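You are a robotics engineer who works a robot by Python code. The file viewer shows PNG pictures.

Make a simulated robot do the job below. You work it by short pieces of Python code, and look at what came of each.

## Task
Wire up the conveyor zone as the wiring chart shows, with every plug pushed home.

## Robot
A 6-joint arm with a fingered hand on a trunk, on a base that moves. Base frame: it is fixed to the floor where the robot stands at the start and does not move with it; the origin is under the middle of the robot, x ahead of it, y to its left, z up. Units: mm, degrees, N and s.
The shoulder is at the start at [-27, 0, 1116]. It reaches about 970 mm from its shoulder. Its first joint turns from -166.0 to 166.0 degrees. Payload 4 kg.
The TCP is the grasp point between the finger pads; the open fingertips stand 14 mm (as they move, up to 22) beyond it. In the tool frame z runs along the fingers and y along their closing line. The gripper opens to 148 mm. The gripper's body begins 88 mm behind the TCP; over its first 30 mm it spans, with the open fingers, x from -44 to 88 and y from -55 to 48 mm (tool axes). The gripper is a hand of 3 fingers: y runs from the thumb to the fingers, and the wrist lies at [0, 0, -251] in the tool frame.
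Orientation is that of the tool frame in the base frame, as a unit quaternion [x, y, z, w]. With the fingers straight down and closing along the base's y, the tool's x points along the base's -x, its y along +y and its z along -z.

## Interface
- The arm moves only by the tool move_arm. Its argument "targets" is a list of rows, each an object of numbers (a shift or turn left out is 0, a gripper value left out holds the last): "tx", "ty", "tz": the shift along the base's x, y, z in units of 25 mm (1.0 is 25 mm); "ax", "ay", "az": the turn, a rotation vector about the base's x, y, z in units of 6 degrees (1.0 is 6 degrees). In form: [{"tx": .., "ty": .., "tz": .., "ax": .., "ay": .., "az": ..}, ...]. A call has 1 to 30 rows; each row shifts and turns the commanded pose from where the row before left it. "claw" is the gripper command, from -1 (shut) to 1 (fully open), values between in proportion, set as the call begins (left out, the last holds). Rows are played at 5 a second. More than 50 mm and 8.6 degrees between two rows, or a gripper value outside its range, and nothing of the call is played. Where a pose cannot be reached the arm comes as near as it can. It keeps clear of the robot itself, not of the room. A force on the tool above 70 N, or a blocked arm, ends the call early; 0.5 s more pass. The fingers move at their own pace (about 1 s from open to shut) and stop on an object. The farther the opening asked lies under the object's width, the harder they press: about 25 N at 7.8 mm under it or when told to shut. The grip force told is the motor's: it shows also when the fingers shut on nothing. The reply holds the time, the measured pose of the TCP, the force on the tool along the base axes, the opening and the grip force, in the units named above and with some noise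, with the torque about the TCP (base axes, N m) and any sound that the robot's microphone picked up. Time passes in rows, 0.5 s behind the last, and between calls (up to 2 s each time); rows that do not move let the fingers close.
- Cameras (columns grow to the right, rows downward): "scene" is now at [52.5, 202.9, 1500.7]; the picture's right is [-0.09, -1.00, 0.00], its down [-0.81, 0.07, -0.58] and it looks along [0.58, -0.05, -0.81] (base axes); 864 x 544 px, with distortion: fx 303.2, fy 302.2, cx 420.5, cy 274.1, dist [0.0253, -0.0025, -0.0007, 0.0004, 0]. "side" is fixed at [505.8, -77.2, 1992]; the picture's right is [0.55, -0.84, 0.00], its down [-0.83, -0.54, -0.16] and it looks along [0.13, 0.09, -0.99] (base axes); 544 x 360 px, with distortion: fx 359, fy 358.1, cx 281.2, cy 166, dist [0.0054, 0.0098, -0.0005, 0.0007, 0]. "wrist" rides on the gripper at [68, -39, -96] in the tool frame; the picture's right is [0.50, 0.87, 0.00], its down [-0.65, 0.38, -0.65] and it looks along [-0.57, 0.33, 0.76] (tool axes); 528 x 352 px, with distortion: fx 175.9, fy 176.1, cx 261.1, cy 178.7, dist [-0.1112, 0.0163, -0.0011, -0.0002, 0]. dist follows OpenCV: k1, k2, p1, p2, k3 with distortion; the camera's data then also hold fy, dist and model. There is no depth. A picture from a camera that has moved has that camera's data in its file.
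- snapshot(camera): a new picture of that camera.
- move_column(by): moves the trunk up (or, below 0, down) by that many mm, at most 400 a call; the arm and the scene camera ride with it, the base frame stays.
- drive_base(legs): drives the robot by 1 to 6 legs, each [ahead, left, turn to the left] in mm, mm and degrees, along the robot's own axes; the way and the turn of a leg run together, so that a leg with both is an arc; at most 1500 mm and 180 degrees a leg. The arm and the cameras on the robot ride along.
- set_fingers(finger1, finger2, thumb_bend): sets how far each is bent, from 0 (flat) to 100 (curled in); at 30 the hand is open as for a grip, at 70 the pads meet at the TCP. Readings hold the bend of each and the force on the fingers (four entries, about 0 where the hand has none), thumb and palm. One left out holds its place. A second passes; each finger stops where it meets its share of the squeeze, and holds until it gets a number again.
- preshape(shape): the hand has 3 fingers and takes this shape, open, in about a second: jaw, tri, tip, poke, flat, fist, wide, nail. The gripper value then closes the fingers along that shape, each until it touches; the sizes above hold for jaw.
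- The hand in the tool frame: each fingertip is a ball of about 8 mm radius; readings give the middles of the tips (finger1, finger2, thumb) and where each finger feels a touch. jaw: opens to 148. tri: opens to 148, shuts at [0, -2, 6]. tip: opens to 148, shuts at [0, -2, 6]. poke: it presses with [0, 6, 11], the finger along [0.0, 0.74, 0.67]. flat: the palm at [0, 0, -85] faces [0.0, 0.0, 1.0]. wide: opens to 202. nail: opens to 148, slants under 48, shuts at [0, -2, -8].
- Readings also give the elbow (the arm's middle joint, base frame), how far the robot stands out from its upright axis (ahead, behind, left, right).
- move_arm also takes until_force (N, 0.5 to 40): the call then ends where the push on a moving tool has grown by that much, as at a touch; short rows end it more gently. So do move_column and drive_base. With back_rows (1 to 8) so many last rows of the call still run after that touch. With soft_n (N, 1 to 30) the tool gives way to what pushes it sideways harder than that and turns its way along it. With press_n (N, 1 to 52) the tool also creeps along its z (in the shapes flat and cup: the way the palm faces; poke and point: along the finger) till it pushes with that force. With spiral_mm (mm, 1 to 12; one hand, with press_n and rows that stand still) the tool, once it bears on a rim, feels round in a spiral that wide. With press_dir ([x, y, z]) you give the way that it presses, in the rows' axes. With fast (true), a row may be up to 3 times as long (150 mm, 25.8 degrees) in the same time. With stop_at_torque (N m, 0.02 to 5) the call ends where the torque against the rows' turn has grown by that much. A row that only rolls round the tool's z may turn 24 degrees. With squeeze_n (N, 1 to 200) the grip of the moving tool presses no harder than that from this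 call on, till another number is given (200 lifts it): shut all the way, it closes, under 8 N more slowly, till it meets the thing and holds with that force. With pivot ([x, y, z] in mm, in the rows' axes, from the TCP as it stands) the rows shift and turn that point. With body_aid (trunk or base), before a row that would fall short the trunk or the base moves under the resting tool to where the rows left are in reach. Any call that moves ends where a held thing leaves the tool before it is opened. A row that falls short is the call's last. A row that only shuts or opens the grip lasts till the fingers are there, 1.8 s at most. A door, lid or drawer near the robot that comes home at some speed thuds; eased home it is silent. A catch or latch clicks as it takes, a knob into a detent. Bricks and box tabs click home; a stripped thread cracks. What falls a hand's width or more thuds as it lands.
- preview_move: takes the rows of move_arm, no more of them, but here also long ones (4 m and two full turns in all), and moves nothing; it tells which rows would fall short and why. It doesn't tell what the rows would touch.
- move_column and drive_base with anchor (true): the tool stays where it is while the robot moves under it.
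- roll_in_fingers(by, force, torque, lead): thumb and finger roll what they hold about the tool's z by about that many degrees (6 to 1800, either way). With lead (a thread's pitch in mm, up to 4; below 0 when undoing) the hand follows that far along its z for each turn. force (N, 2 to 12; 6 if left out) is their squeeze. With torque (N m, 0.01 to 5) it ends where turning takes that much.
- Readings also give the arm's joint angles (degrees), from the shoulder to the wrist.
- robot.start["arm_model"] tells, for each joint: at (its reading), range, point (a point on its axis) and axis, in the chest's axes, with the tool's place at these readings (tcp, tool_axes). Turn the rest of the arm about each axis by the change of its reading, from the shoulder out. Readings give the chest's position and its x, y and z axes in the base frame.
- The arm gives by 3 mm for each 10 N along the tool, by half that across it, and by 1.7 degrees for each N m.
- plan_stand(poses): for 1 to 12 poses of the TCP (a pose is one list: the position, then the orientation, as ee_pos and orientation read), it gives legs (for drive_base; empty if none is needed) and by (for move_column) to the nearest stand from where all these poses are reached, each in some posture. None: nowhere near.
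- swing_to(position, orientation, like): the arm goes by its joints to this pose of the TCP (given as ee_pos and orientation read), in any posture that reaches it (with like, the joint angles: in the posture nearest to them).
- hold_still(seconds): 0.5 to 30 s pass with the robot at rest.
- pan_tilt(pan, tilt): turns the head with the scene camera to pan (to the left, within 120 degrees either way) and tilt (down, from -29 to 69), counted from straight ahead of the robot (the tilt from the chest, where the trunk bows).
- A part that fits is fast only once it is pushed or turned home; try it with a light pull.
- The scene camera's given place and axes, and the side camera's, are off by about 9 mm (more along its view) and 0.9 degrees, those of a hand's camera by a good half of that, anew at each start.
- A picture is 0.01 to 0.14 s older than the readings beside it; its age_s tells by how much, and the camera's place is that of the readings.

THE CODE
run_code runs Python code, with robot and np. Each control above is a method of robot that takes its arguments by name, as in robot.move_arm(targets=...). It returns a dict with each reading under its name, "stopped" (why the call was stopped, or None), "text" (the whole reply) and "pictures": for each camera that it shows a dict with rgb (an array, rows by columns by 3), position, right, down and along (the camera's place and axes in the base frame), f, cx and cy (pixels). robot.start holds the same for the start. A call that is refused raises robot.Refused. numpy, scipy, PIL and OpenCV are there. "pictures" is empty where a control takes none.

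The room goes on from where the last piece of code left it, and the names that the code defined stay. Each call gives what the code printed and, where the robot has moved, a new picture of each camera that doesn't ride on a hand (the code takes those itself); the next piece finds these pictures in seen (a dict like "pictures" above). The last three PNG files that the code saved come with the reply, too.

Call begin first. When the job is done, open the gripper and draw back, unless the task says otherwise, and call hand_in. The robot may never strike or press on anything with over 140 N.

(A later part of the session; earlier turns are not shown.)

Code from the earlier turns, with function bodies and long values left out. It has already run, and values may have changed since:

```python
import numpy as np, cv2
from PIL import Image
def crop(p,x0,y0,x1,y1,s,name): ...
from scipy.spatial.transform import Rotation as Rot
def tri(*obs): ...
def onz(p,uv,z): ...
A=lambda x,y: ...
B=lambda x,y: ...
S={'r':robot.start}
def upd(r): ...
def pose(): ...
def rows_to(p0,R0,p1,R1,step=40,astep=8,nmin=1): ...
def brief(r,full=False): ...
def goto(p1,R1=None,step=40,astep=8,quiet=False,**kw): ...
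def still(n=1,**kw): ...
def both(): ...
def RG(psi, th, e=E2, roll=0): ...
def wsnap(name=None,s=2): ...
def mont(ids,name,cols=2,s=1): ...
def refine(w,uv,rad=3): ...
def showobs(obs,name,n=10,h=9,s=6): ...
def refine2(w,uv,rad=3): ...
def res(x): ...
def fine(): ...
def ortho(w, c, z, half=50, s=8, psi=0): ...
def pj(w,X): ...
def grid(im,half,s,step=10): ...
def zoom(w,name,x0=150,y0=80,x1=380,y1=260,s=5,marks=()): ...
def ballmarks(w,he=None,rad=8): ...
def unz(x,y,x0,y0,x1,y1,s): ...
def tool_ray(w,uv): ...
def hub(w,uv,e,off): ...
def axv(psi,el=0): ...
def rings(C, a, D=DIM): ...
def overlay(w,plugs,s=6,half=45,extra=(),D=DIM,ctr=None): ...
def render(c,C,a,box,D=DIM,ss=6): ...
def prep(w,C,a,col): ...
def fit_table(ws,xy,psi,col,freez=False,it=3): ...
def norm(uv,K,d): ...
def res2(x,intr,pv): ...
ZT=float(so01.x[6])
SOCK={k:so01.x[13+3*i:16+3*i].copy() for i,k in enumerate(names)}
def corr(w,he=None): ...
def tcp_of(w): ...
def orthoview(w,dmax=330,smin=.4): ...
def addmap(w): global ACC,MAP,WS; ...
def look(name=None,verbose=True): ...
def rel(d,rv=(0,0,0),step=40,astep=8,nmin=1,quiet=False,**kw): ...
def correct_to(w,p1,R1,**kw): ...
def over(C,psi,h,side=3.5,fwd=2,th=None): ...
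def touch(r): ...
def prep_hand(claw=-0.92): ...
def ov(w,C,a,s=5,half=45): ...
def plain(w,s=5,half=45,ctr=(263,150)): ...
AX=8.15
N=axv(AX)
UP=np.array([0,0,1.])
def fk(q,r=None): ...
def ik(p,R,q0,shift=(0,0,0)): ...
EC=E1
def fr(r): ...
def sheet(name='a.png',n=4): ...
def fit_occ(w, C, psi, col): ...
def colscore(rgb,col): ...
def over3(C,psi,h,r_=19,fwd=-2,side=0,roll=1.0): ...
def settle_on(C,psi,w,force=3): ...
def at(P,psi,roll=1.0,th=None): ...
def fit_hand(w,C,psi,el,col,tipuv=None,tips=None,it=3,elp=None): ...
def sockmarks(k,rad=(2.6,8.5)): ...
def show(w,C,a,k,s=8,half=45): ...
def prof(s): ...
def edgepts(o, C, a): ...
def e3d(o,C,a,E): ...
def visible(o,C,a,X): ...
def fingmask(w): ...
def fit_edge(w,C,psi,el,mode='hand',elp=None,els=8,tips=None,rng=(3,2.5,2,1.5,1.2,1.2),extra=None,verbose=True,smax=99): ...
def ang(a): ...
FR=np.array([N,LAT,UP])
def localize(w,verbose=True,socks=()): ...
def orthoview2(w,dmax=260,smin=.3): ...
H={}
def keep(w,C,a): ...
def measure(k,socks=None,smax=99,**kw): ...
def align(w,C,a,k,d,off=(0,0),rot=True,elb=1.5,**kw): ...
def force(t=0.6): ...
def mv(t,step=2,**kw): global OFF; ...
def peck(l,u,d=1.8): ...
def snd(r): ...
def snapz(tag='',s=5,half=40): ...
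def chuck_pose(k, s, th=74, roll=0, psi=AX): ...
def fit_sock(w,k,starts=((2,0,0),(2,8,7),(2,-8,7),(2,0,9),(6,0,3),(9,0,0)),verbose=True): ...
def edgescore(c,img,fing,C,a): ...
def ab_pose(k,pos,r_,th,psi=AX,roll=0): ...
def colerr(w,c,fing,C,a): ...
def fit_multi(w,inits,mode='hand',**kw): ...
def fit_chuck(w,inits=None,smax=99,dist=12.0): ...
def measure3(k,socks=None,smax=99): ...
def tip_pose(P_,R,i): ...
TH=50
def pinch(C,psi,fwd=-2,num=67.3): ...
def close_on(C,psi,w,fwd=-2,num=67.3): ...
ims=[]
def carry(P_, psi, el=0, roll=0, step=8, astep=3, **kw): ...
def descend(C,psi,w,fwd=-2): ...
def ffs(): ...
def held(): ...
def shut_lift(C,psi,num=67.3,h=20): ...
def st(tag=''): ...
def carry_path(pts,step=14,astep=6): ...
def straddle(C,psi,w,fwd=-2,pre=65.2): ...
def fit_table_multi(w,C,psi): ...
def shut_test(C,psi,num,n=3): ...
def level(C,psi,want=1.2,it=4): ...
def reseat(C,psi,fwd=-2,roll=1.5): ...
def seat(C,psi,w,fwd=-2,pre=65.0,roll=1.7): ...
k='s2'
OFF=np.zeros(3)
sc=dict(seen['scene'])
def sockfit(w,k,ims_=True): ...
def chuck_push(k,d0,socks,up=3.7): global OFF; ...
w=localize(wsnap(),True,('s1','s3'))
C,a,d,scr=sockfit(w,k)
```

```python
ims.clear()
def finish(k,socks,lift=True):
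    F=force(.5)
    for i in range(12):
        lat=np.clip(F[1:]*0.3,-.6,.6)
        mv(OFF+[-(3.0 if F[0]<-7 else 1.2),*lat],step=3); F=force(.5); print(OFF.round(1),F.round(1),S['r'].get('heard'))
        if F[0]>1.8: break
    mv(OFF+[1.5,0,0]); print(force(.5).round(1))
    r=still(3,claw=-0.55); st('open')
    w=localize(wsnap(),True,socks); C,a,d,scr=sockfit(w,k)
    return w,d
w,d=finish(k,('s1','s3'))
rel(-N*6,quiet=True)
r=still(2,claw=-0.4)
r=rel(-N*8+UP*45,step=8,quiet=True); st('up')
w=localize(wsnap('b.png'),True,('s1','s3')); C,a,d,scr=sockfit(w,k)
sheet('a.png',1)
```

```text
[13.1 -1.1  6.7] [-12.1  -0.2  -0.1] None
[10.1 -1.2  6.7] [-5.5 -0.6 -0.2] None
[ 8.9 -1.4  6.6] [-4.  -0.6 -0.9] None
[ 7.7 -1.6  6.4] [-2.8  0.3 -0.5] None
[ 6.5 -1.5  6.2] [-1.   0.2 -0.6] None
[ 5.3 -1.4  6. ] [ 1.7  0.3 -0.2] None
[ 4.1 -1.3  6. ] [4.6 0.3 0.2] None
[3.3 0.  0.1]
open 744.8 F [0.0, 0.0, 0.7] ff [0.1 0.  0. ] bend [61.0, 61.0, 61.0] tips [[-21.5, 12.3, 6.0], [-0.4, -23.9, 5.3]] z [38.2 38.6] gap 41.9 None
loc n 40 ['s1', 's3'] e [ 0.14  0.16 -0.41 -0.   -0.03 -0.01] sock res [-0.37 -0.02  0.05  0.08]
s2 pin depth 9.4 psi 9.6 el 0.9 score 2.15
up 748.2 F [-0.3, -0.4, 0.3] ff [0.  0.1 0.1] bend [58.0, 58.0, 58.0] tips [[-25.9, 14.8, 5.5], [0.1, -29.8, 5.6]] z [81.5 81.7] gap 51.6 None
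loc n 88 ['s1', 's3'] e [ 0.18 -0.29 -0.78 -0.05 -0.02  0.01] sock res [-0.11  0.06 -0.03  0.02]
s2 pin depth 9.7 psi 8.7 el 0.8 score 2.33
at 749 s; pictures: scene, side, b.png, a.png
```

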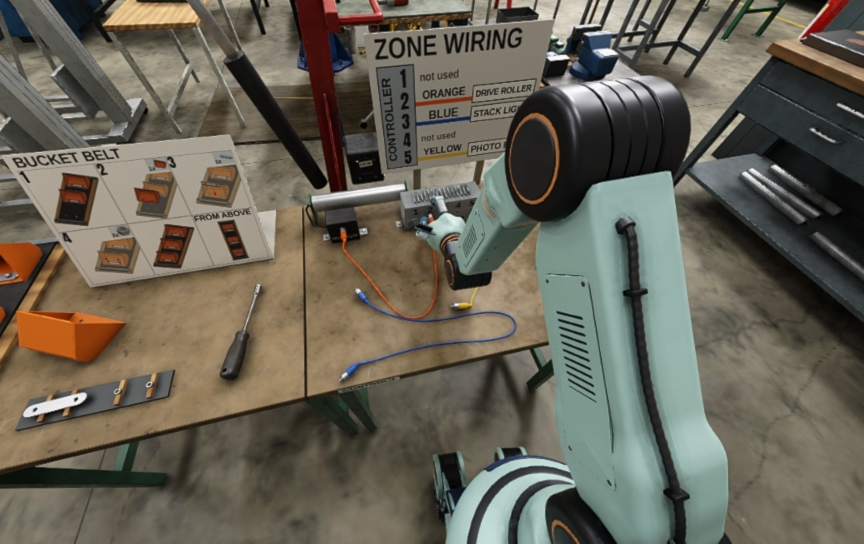

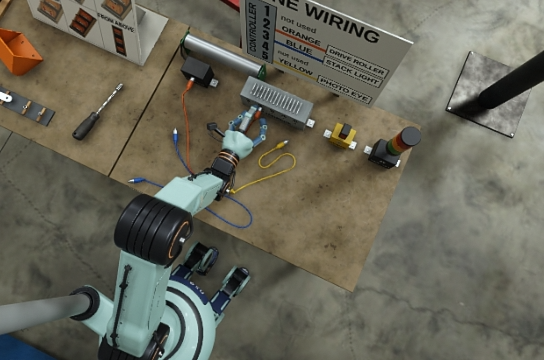

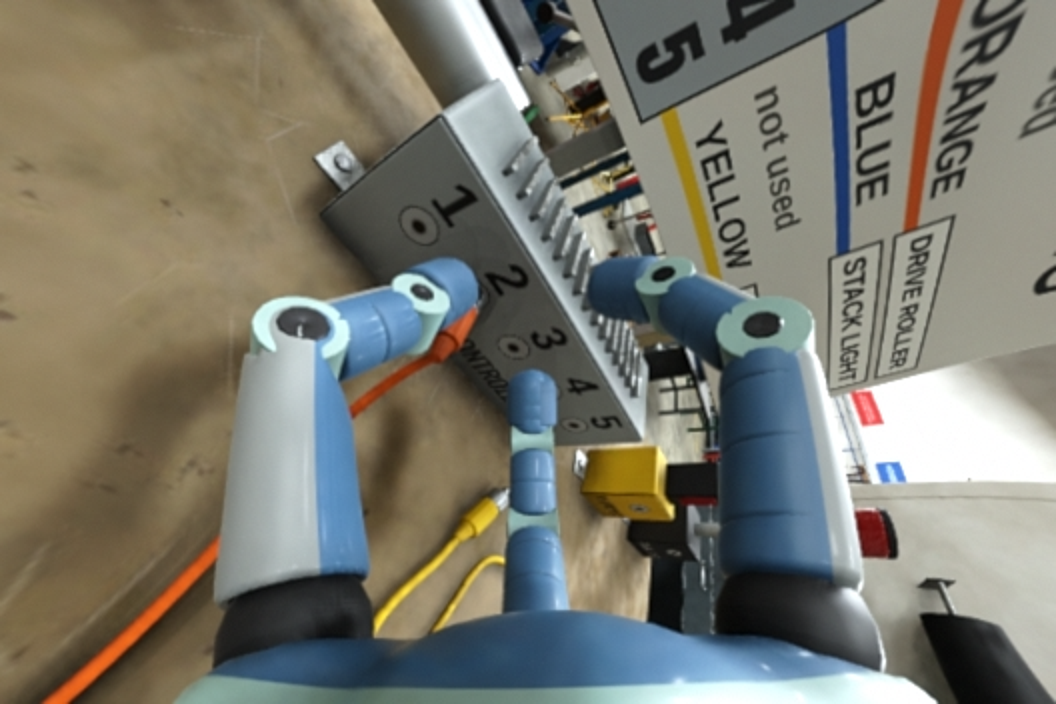

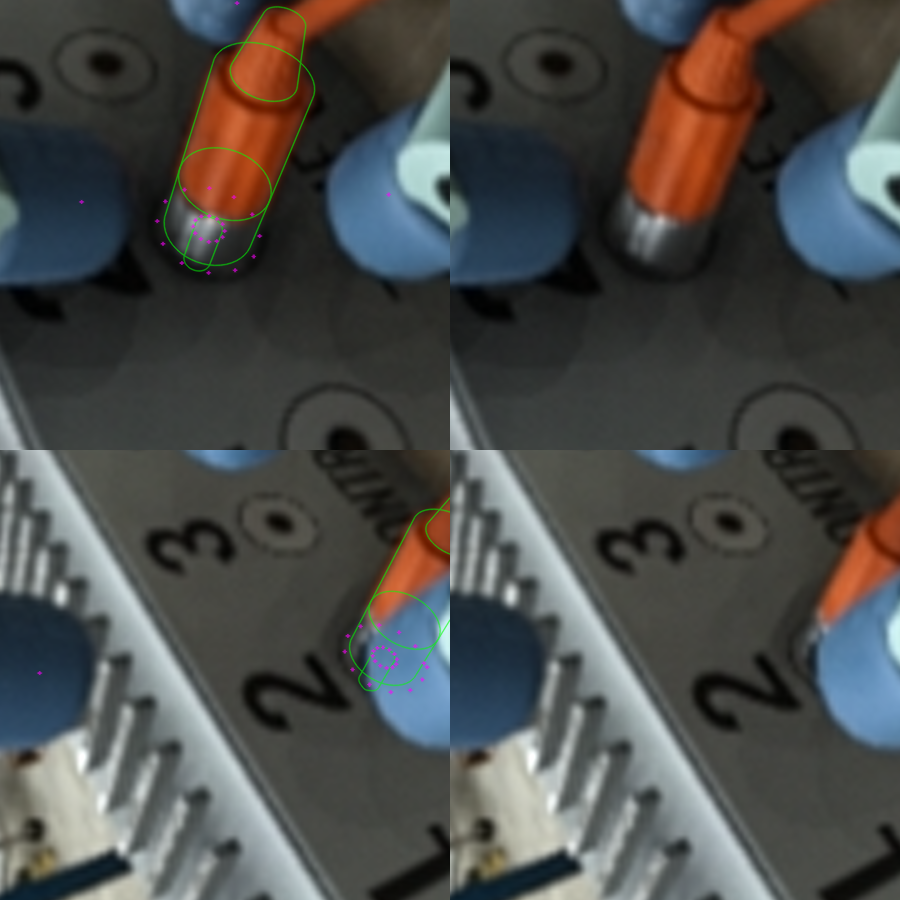

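```python
COL='yellow'; ims.clear()
rel(-N*30+UP*30,step=15,quiet=True)
sc=dict(seen['scene']); sc['done']=True; print(onz(sc,(463,306),ZT+7))
P_,R_=over3([515,70],92,45,18,0)
p0,R0=pose(); mid=np.array([600,120,985.]); Rm=RG(50,52,EC)
print(robot.preview_move(targets=rows_to(p0,R0,mid,Rm,30,6)+rows_to(mid,Rm,P_,R_,30,6))['text'][:400])
r=still(2,claw=-0.55)
goto(mid,Rm,step=25,astep=6,quiet=True); goto(P_,R_,step=25,astep=6)
w=look('b.png'); print(S['r']['joint angles'])
Image.fromarray(grid(ortho(w,[515,70],ZT+7,70,5,0),70,5,10)).save('a.png')
```

```text
[520.46 131.34 868.03]
every row is in reach
fingertips at the last pose, as now bent (base frame): [[516.0, 97.0, 943.0], [542.0, 69.0, 908.0], [490.0, 67.0, 909.0]]
t 754.8 pos [515.9, 70.4, 925.9] q [0.443, 0.792, 0.355, -0.226] F [-0.2, -0.5, -0.1] T [0.0, -0.04, 0.02] w 34.3 gf 0.0 stop None
loc n 10 [] e [-0.34  1.39 -0.4   0.14  0.04  0.01] sock res []
[22.8, 33.4, 0.0, 111.3, -128.6, -67.6, 87.4]
at 755 s; pictures: scene, side, b.png, a.png
```

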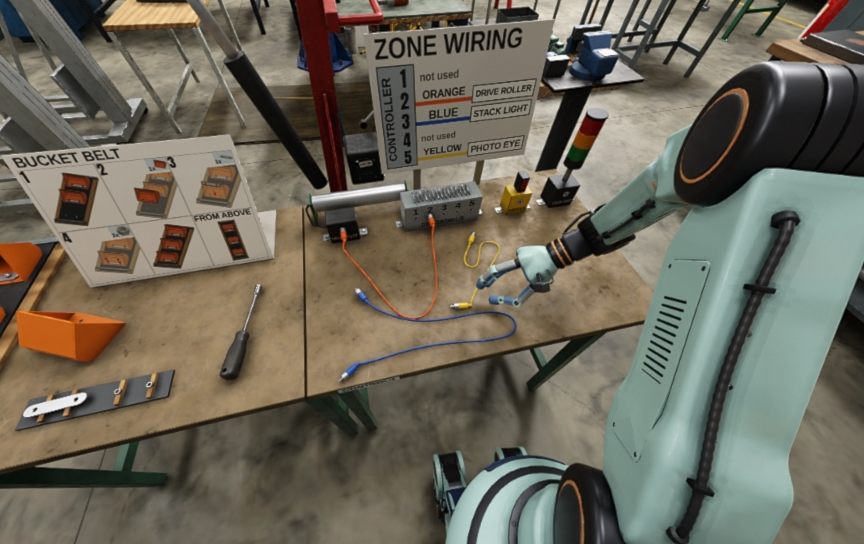

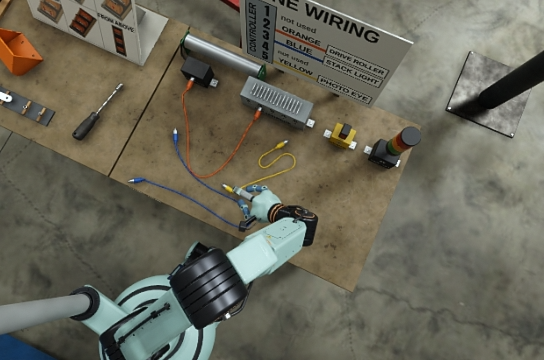

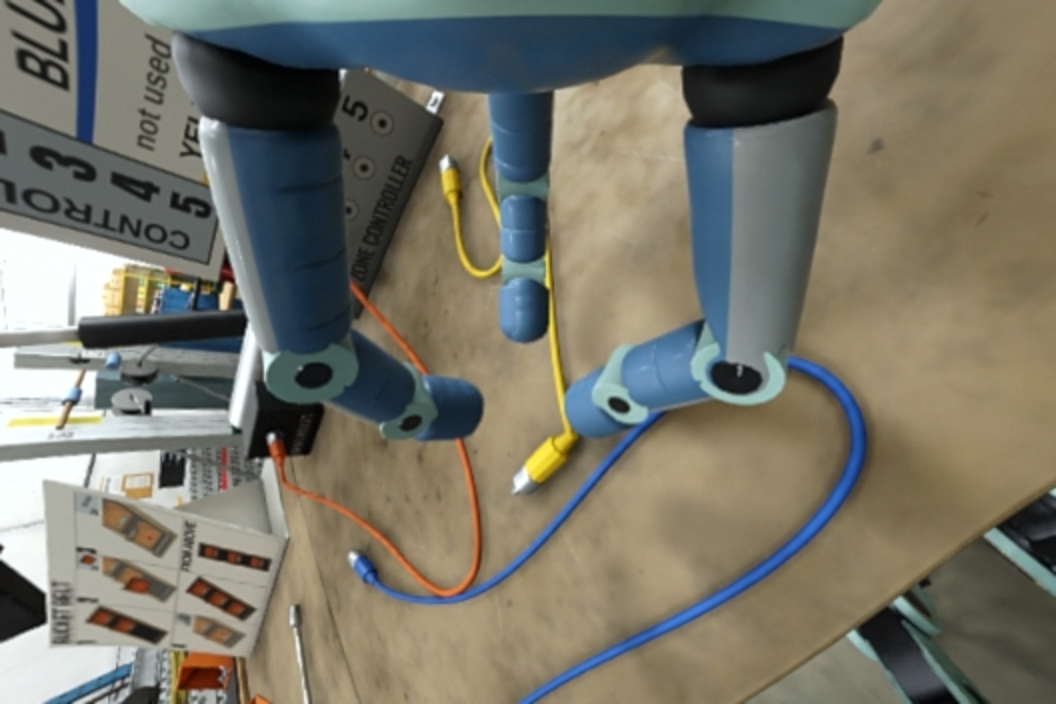

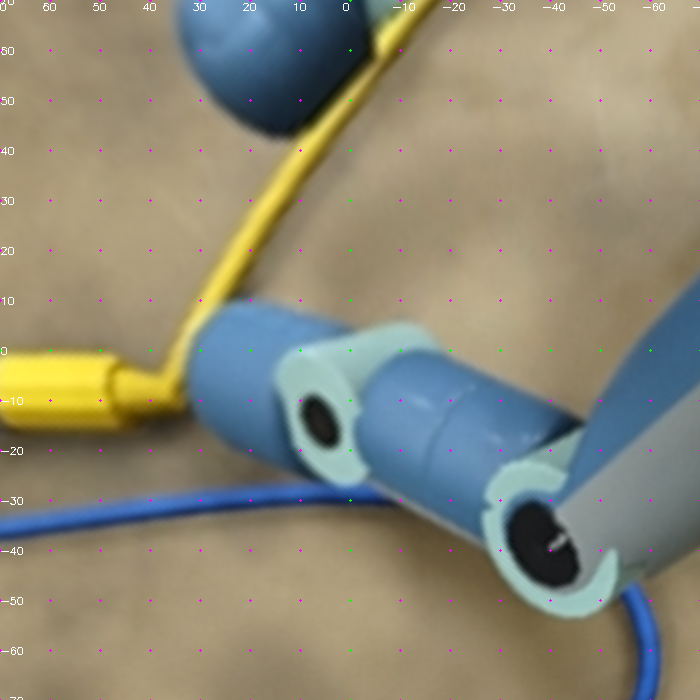

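```python
ims.clear()
C,a=fit_table_multi(w,[507,128],90); psi=ang(a)[0]; ims.append(ov(w,C,a,4,50))
correct_to(w,*over3(C,psi,35,18,-2),step=15,quiet=True); w=look()
C,psi,w=straddle(C,psi,w)
sheet('a.png',2)
Image.fromarray(grid(ortho(w,C,ZT+2.5,60,5,psi),60,5,10)).save('b.png')
```

```text
scores [2.04, 2.04, 2.04, 2.03, 2.03, 2.03]
C [506.14 125.04 868.27] psi 90.1 el 0.0 tips axial [-56.6 -58.5] dist [52.8, 47.1] up [43.7 45.3] n 168 rms 0.45 sd [0.1 0.2 0.1 0.4 0.2]
loc n 6 [] e [-0.38  1.35  0.02  0.07  0.04  0.1 ] sock res []
   scores [1.83, 1.83, 1.83, 1.81, 1.81, 1.8]
C [505.74 124.78 868.29] psi 92.3 el 0.0 tips axial [-4.4 -3.2] dist [23.3, 24.0] up [13.5 14.5] n 117 rms 0.42 sd [0.1 0.1 0.1 0.5 0.2]
at 759 s; pictures: scene, side, a.png, b.png
```

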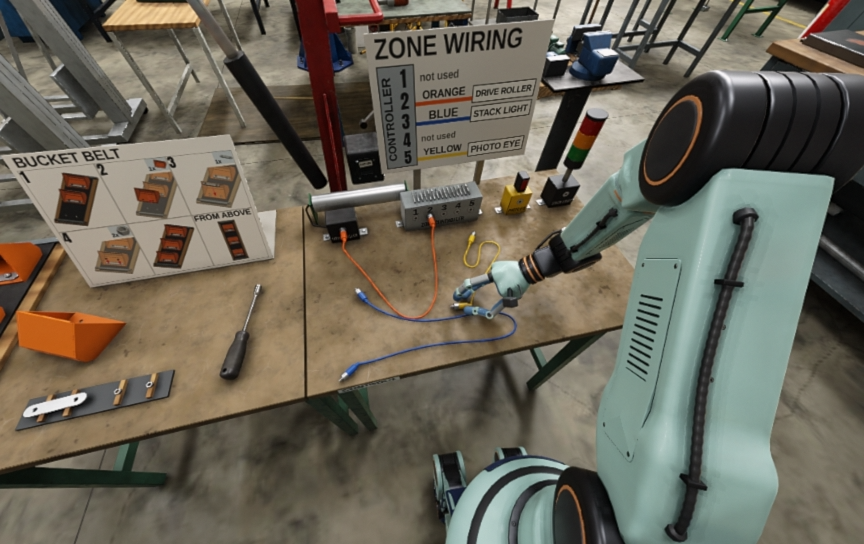

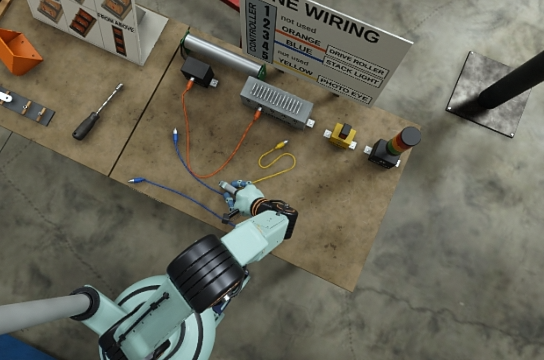

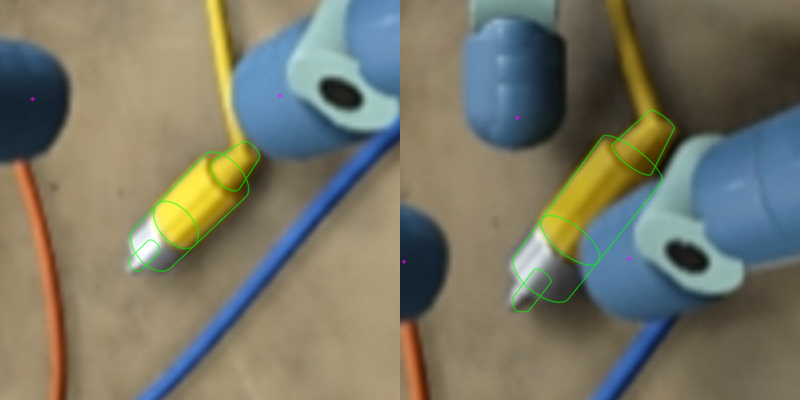

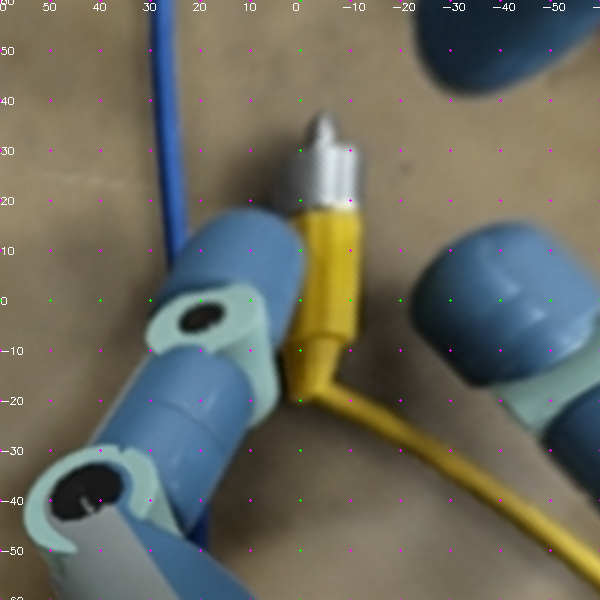

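```python
ims.clear()
correct_to(w,*over3(C,psi,5.5,18,-3,roll=1.7),step=4,quiet=True)
r=upd(robot.set_fingers(finger1=64,finger2=65,thumb_bend=65)); st('pre')
r=rel(-axv(psi+90)*18,step=2.5,quiet=True); st('shift')
r=still(2,claw=-0.62)
w=look(verbose=False)
C,a=fit_table_multi(w,C-axv(psi+90)*17,psi); psi=ang(a)[0]; ims.append(ov(w,C,a,4,50))
sheet('a.png',2)
Image.fromarray(grid(ortho(w,C,ZT+2.5,60,5,psi),60,5,10)).save('b.png')
```

```text
pre 760.8 F [-0.1, 0.5, 0.4] ff [0.  0.1 0. ] bend [64.0, 65.0, 65.0] tips [[-15.1, 8.9, 6.4], [0.4, -16.8, 5.8]] z [12.2 14.1] gap 30.0 None
shift 762.7 F [-0.5, -0.1, 0.4] ff [0.1 0.  0.2] bend [64.0, 65.0, 65.0] tips [[-15.1, 8.9, 6.4], [0.4, -16.8, 5.8]] z [12.1 14. ] gap 30.0 None
   scores [1.81, 1.81, 1.81, 1.7, 1.7, 1.01]
C [519.21 126.12 868.28] psi 92.2 el 0.1 tips axial [-6.2 -5.3] dist [22.5, 17.0] up [4.8 6.1] n 128 rms 0.37 sd [0.1 0.1 0.1 0.4 0.2]
at 764 s; pictures: scene, side, a.png, b.png
```

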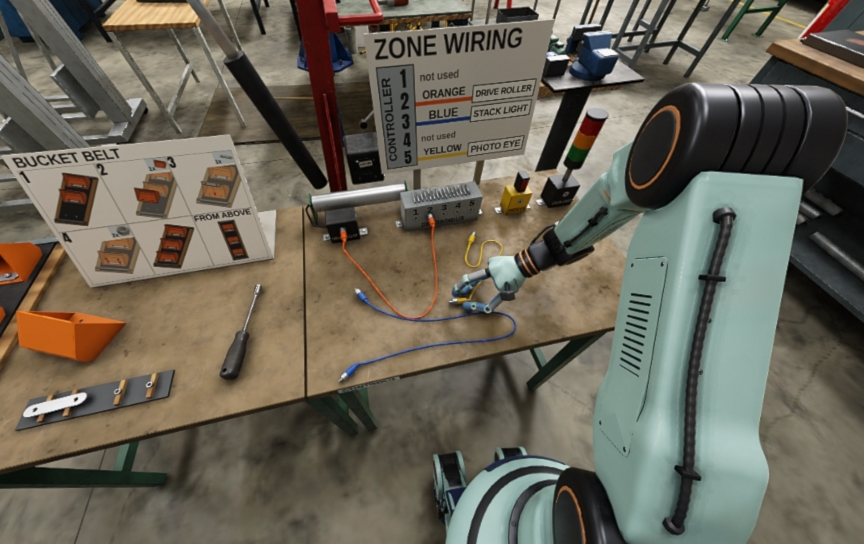

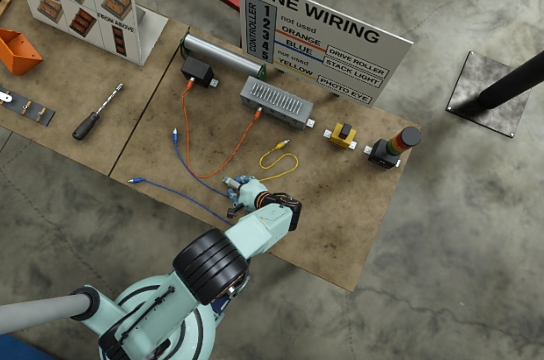

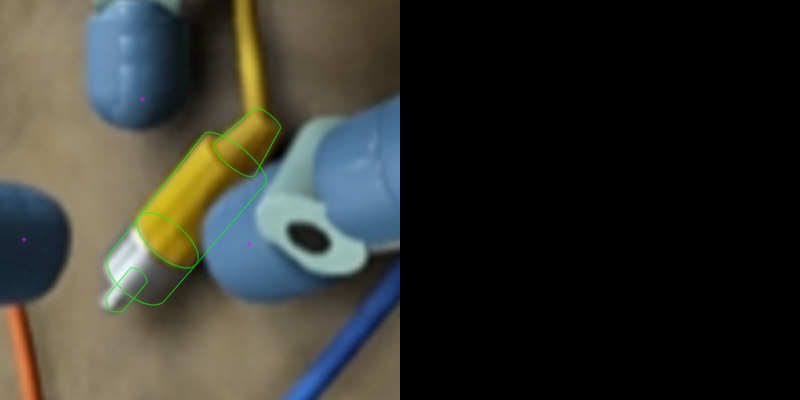

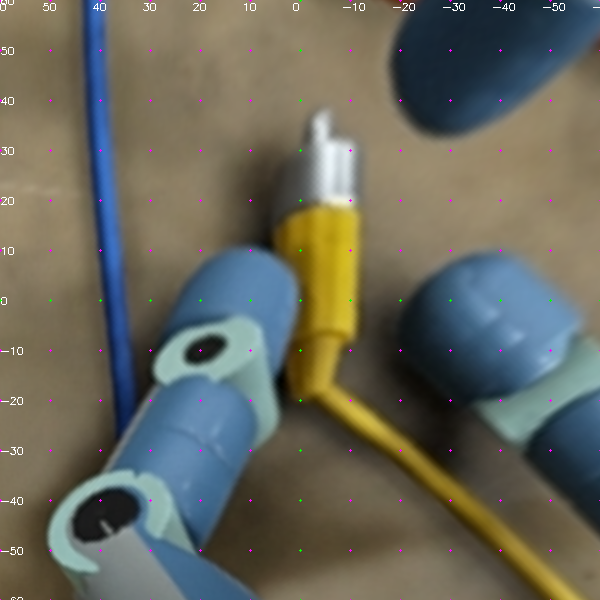

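```python
ims.clear()
C,psi,w=seat(C,psi,w,fwd=-3)
if ffs()[1:].min()>1:
    w,C,a=shut_test(C,psi,67.3,2)
sheet('a.png',2)
```

```text
scores [1.86, 1.86, 1.86, 1.86, 1.86, 1.86]
C [519.04 126.24 868.29] psi 91.7 el 0.1 tips axial [-4.5 -4.2] dist [19.6, 20.4] up [5.7 6.9] n 137 rms 0.37 sd [0.1 0.1 0.1 0.4 0.2]
pre 766.9 F [0.3, 0.2, 0.9] ff [0.1 0.1 0. ] bend [64.0, 65.0, 65.0] tips [[-15.5, 8.6, 6.1], [0.0, -16.9, 6.4]] z [ 9.3 10.4] gap 29.8 None
down 768.8 F [1.5, 1.2, 3.3] ff [0.  0.7 2.1] bend [64.0, 65.0, 64.0] tips [[-15.5, 8.6, 6.1], [0.2, -18.7, 6.4]] z [8.5 9. ] gap 31.5 stopped in row 7: the force on the tool chang
['touch: [-, [-22.5, 8.0, 11.5], [-4.3, -18.8, 14.9]]']
look 769.3 F [-1.1, -2.1, 3.7] ff [0.1 0.1 3.3] bend [64.0, 65.0, 66.0] tips [[-15.0, 8.0, 5.6], [0.1, -16.9, 6.7]] z [9.2 9.7] gap 29.1 None
look 770.9 F [0.8, 1.0, 3.0] ff [0.  1.6 2.1] bend [64.0, 65.0, 65.0] tips [[-15.6, 8.2, 5.6], [-0.7, -16.9, 6.0]] z [6.7 7.4] gap 29.2 None
['touch: [-, [-22.5, 6.7, 9.9], [-5.3, -19.1, 15.8]]']
C [520.34 126.03 868.28] psi 84.9 el 0.0 tips axial [-1.2 -4.1] dist [14.1, 15.0] up [0.5 1.2] n 128 rms 0.38 sd [0.1 0.1 0.1 0.4 0.2]
shut 772.1 F [-0.2, 0.0, 2.3] ff [0.1 1.8 2.8] bend [64.0, 66.0, 65.0] tips [[-13.8, 6.1, 5.9], [-0.7, -16.9, 6.0]] z [7.  7.4] gap 26.5 None
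['touch: [-, [-12.0, 1.4, 7.6], [-4.9, -13.7, 9.4]]']
lift 773.3 F [-0.4, -0.1, -0.1] ff [0.  3.6 3.7] bend [64.0, 66.0, 69.0] tips [[-18.2, 2.1, 5.1], [0.7, -15.2, 8.4]] z [10.  14.5] gap 25.8 None
['touch: [-, [-13.6, -2.3, 8.1], [-5.4, -13.2, 9.4]]']
hold 773.8 F [0.4, 0.3, 0.1] ff [0.1 3.5 3.8] bend [64.0, 66.0, 69.0] tips [[-16.6, 2.4, 5.0], [0.7, -15.2, 8.4]] z [11.2 14.4] gap 24.9 None
['touch: [-, [-14.0, -1.5, 8.5], [-4.5, -12.9, 7.4]]']
   scores [1.87, 1.36, 1.36, 0.56, 0.49, 0.39]
C [518.44 124.41 870.45] psi 68.4 el -1.1 tips axial [-0.1 -3.5] dist [12.1, 13.1] up [1.  4.2] n 100 rms 0.37 sd [0.6 0.6 0.9 0.7 1. ]
hold 775.8 F [0.8, 0.1, -0.1] ff [0.1 3.6 3.8] bend [64.0, 66.0, 69.0] tips [[-16.6, 2.4, 5.0], [0.7, -15.2, 8.4]] z [11.2 14.4] gap 24.9 None
['touch: [-, [-13.8, -1.6, 7.7], [-5.2, -12.8, 7.7]]']
C [518.5  124.45 870.29] psi 67.4 el -0.9 tips axial [ 0.  -3.8] dist [12.1, 13.1] up [1.2 4.3] n 100 rms 0.38 sd [0.6 0.6 1.  0.6 1. ]
at 776 s; pictures: scene, side, a.png
```

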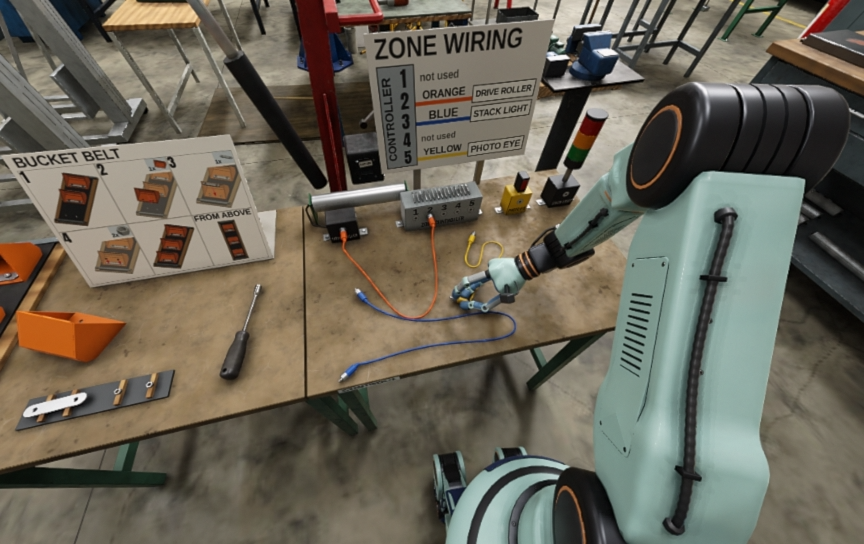

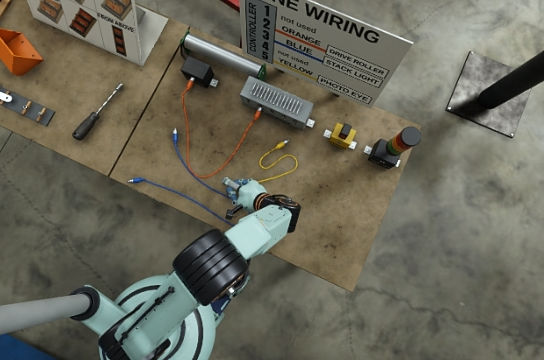

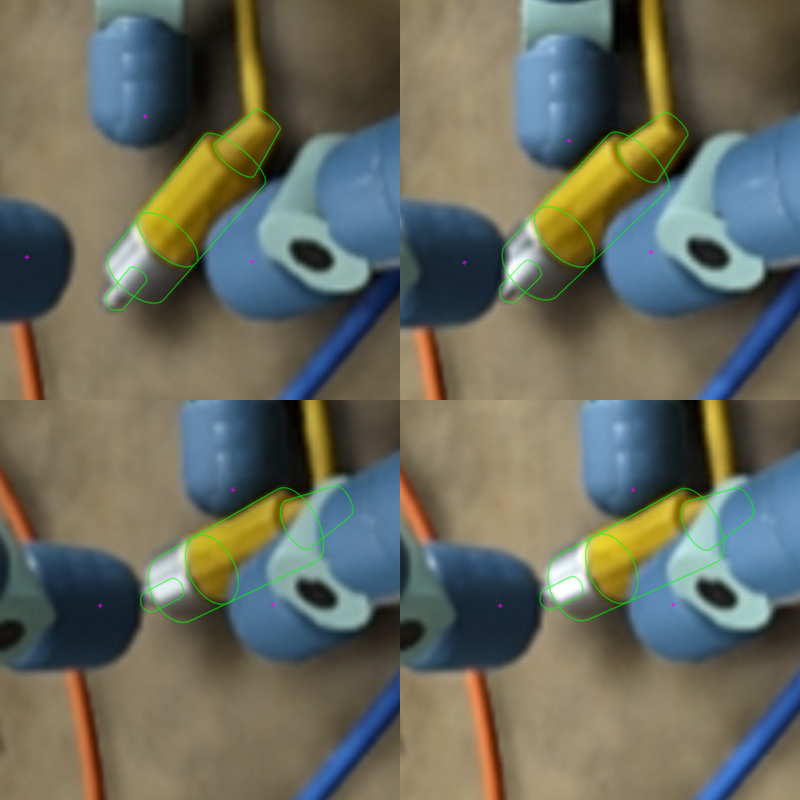

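```python
ims.clear()
def carry_path(pts,step=14,astep=6,th=None):
    p0,R0=pose(); rows=[]
    for P_,ps,el in pts:
        # yaw the upright hand so that the plug heads along ps, then pitch it
        a0=RG(0,TH,EC,0).apply(H['a']); dps,el0=ang(a0); Ra=RG(ps-dps,TH,EC,0)
        R=Rot.from_rotvec(-axv(ps+90)*np.radians(el-el0))*Ra
        p=np.array(P_,float)-R.apply(H['C']); rows+=rows_to(p0,R0,p,R,step,astep); p0,R0=p,R
    for i in range(0,len(rows),30):
        r=upd(robot.move_arm(targets=rows[i:i+30]))
        if r['stopped']: break
    st('carry'); return r
stg=SOCK['eye']-N*80
r=carry_path([([535,105,ZT+16],55,0),([555,-20,ZT+16],0,0),([560,-215,ZT+15],-15,0)],step=16)
if held(): r=carry_path([([650,-190,ZT+15],5,0),([stg[0],stg[1],ZT+14],AX,0)],step=16)
w=look('b.png'); st('at')
```

```text
carry 781.4 F [-0.6, -0.8, -0.1] ff [0.  3.5 3.5] bend [64.0, 66.0, 69.0] tips [[-16.6, 2.4, 5.0], [0.7, -15.2, 8.4]] z [14.  16.5] gap 24.9 None
carry 784.8 F [-0.7, -0.4, -1.1] ff [0.  3.3 3. ] bend [64.0, 66.0, 69.0] tips [[-16.6, 2.4, 5.0], [0.7, -15.2, 8.4]] z [15.4 18. ] gap 24.9 None
loc n 77 [] e [-0.25 -0.29 -1.12 -0.01 -0.06 -0.17] sock res []
at 785.4 F [-0.1, 0.6, 0.5] ff [0.1 3.3 3.1] bend [64.0, 66.0, 69.0] tips [[-16.6, 2.4, 5.0], [0.7, -15.2, 8.4]] z [15.6 18.1] gap 24.9 None
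at 786 s; pictures: scene, side, b.png
```

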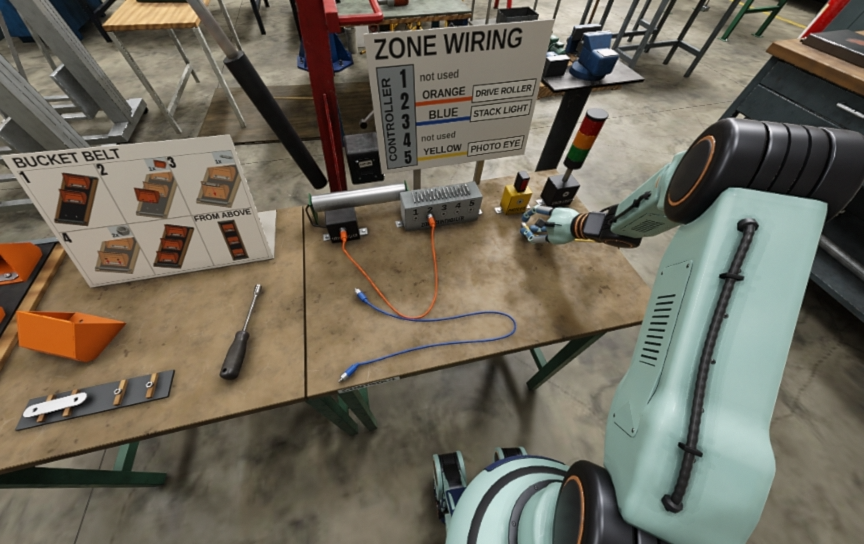

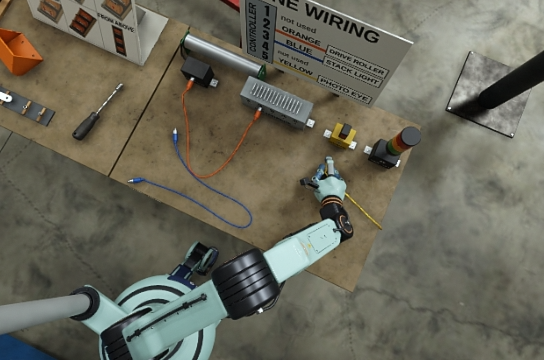

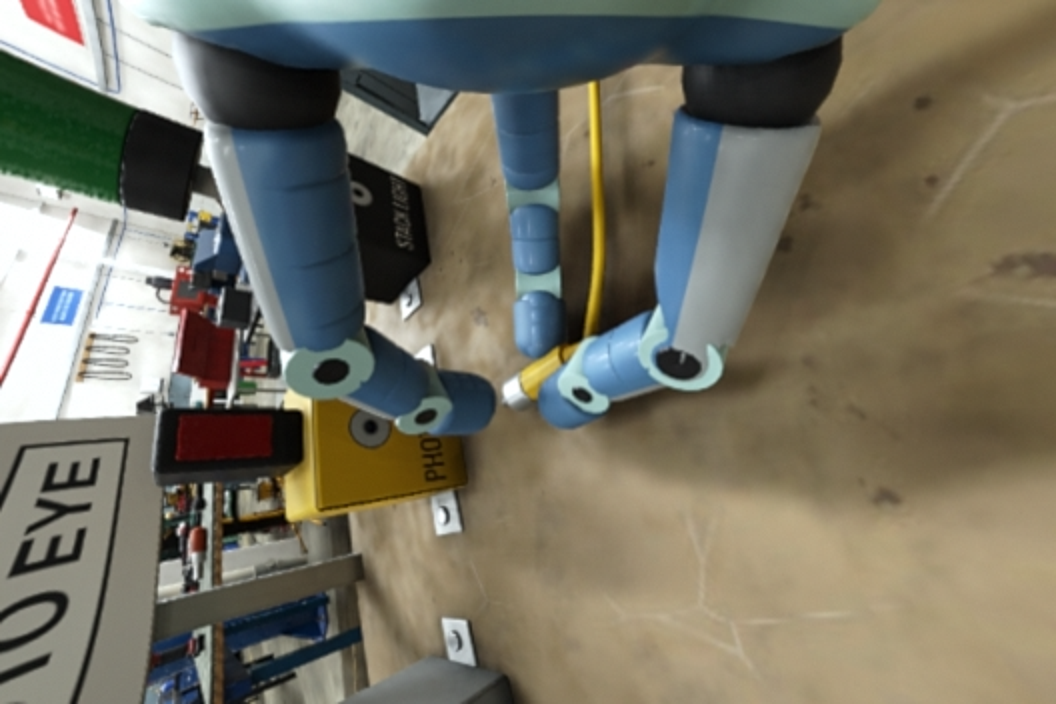

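```python
sd=dict(seen['side']); sd['done']=True
for uv in ((381,228),(345,195),(421,126),(353,291),(280,145),(185,165),(248,213)): print(uv,onz(sd,uv,ZT+3).round(0))
crop(seen['side'],290,130,430,300,6,'c.png')
p,R=tcp_of(w); C=p+R.apply(H['C']);ps,el=ang(R.apply(H['a']))
C,a=fit_multi(w,[(C+d,ps+dp,el) for d in (0*N,2*N,-2*N,-UP*2) for dp in (-5,0,5)]); Image.fromarray(ov(w,C,a,6,40)).save('a.png')
```

```text
(381, 228) [ 663. -343.  864.]
(345, 195) [ 689. -196.  864.]
(421, 126) [1014. -284.  864.]
(353, 291) [ 456. -369.  864.]
(280, 145) [711.  63. 864.]
(185, 165) [491. 279. 864.]
(248, 213) [475.  26. 864.]
   scores [1.91, 1.91, 1.91, 1.91, 1.91, 1.91]
C [733.15 -94.86 875.73] psi 10.9 el -4.4 tips axial [-0.2 -2.8] dist [12.5, 12.8] up [1.5 4. ] n 92 rms 0.34 sd [0.8 0.3 0.9 0.7 1. ]
at 786 s; pictures: c.png, a.png
```

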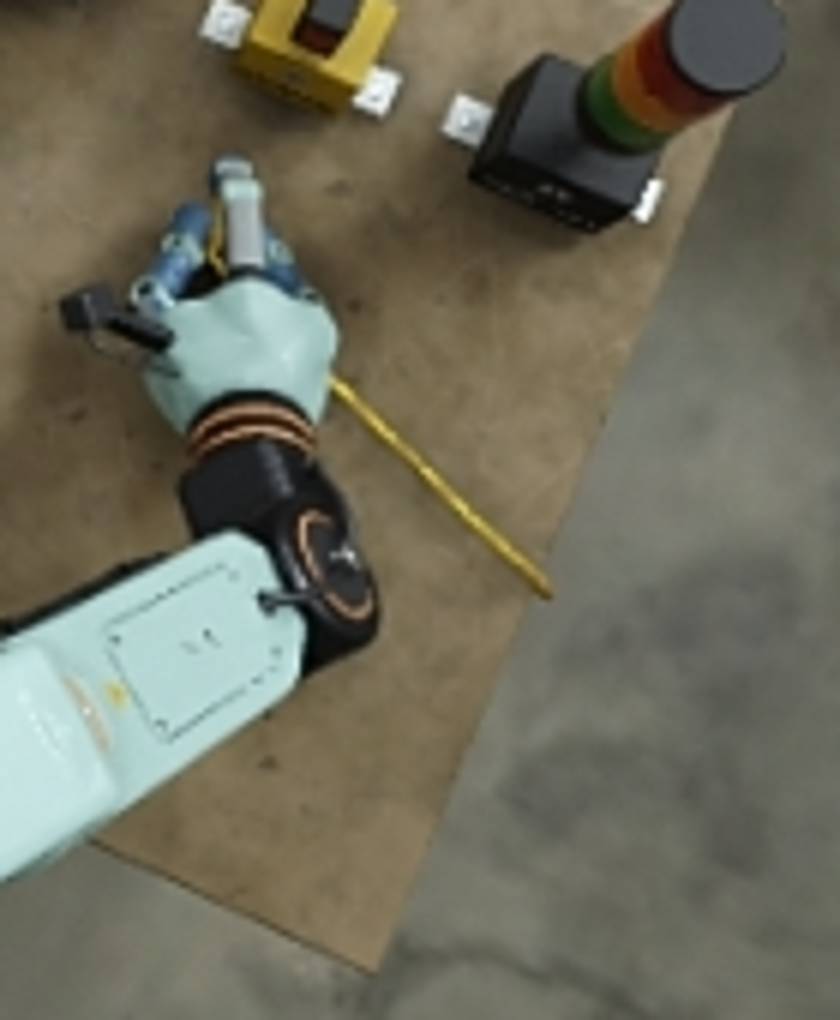

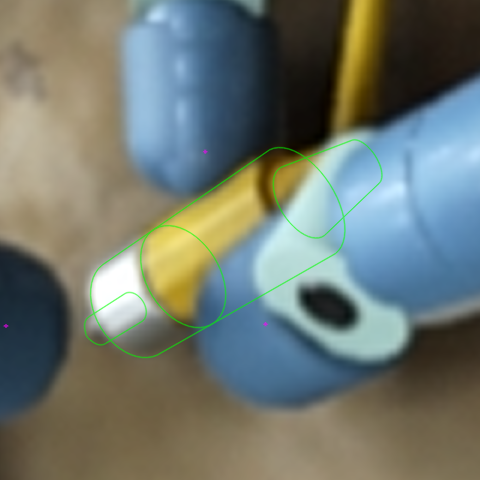

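```python
keep(w,C,a)
r=carry_path([([710,-55,ZT+15],45,-3),([660,50,ZT+15],78,-3)],step=12,astep=5)
q=robot.snapshot(camera='side')['pictures']['side']; crop(q,200,100,430,300,4,'a.png')
if held():
    r=rel([-50,120,3],step=5,until_force=2.6,quiet=True); st('slow')
    q=robot.snapshot(camera='side')['pictures']['side']; crop(q,200,100,430,300,4,'b.png')
print(pose()[0])
```

```text
carry 790.8 F [-0.3, 0.6, -0.1] ff [0.  0.1 0. ] bend [64.0, 67.0, 70.0] tips [[-11.9, 6.9, 6.9], [0.0, -11.6, 7.1]] z [20.2 20.7] gap 22.0 stopped in row 12: the held thing left the to
[695.6 -25.9 890.8]
at 791 s; pictures: scene, side, a.png
```

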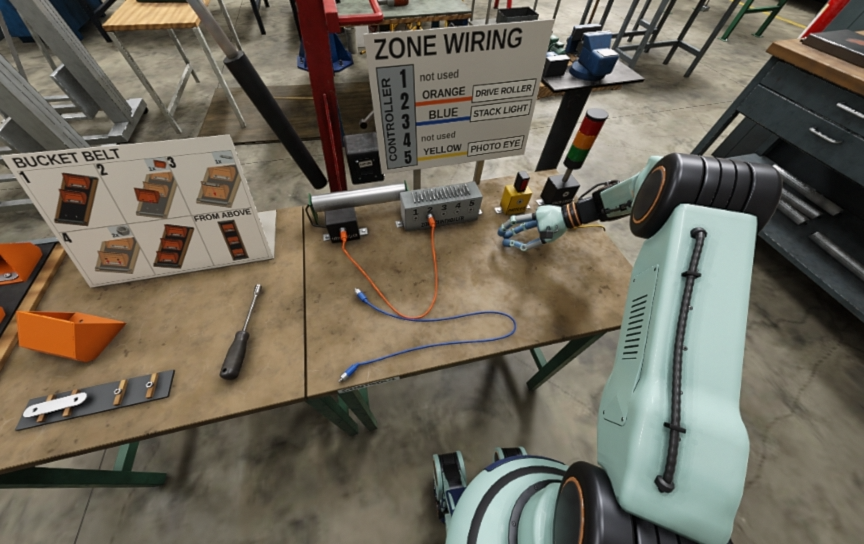

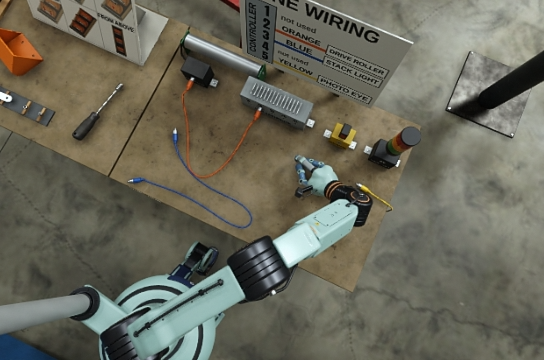

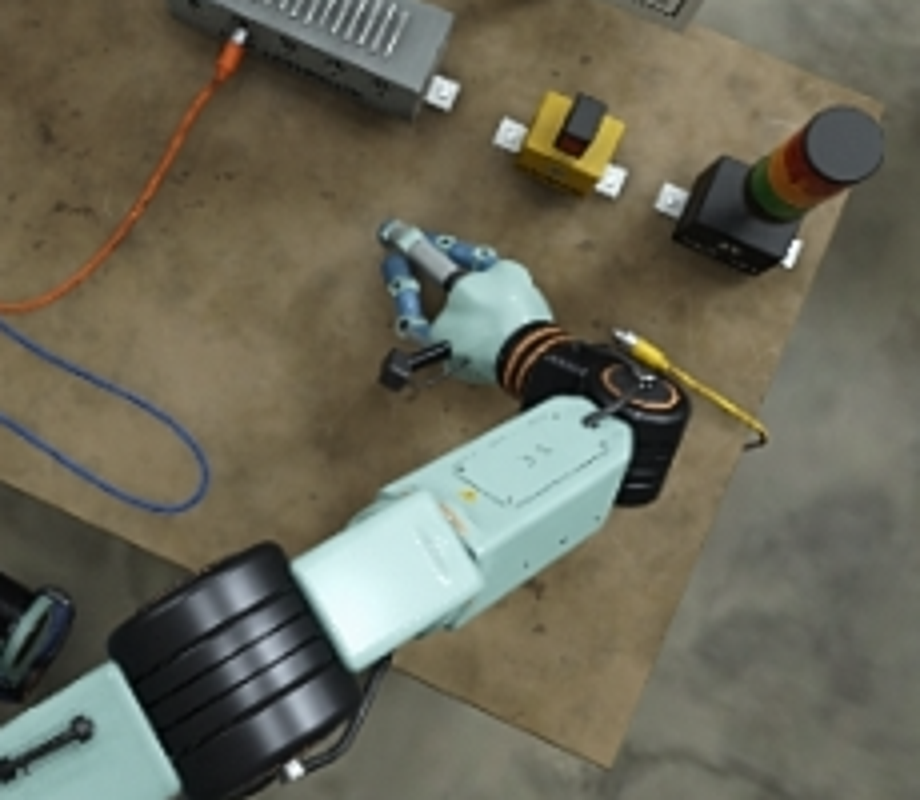

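```python
q=robot.snapshot(camera='side')['pictures']['side']
f=q['rgb'][170:260,345:410].astype(float); m=(f[...,1]>1.6*f[...,2]+12)&(f[...,0]>120)
print(m.sum())
if m.sum()>12:
    r=goto(*over3([725,-225],45,45,18,0),step=45,astep=8.5,claw=-0.62)
    w=dict(robot.snapshot(camera='wrist')['pictures']['wrist'])
    Image.fromarray(w['rgb'][::-1,::-1]).resize((1056,704),Image.BICUBIC).save('b.png')
crop(q,250,100,480,330,4,'a.png')
```

```text
76
t 795.4 pos [726.1, -224.3, 924.8] q [0.721, 0.55, 0.417, -0.064] F [0.5, 0.0, -0.1] T [0.03, 0.02, -0.04] w 26.2 gf 0.1 stop None
at 796 s; pictures: scene, side, b.png, a.png
```

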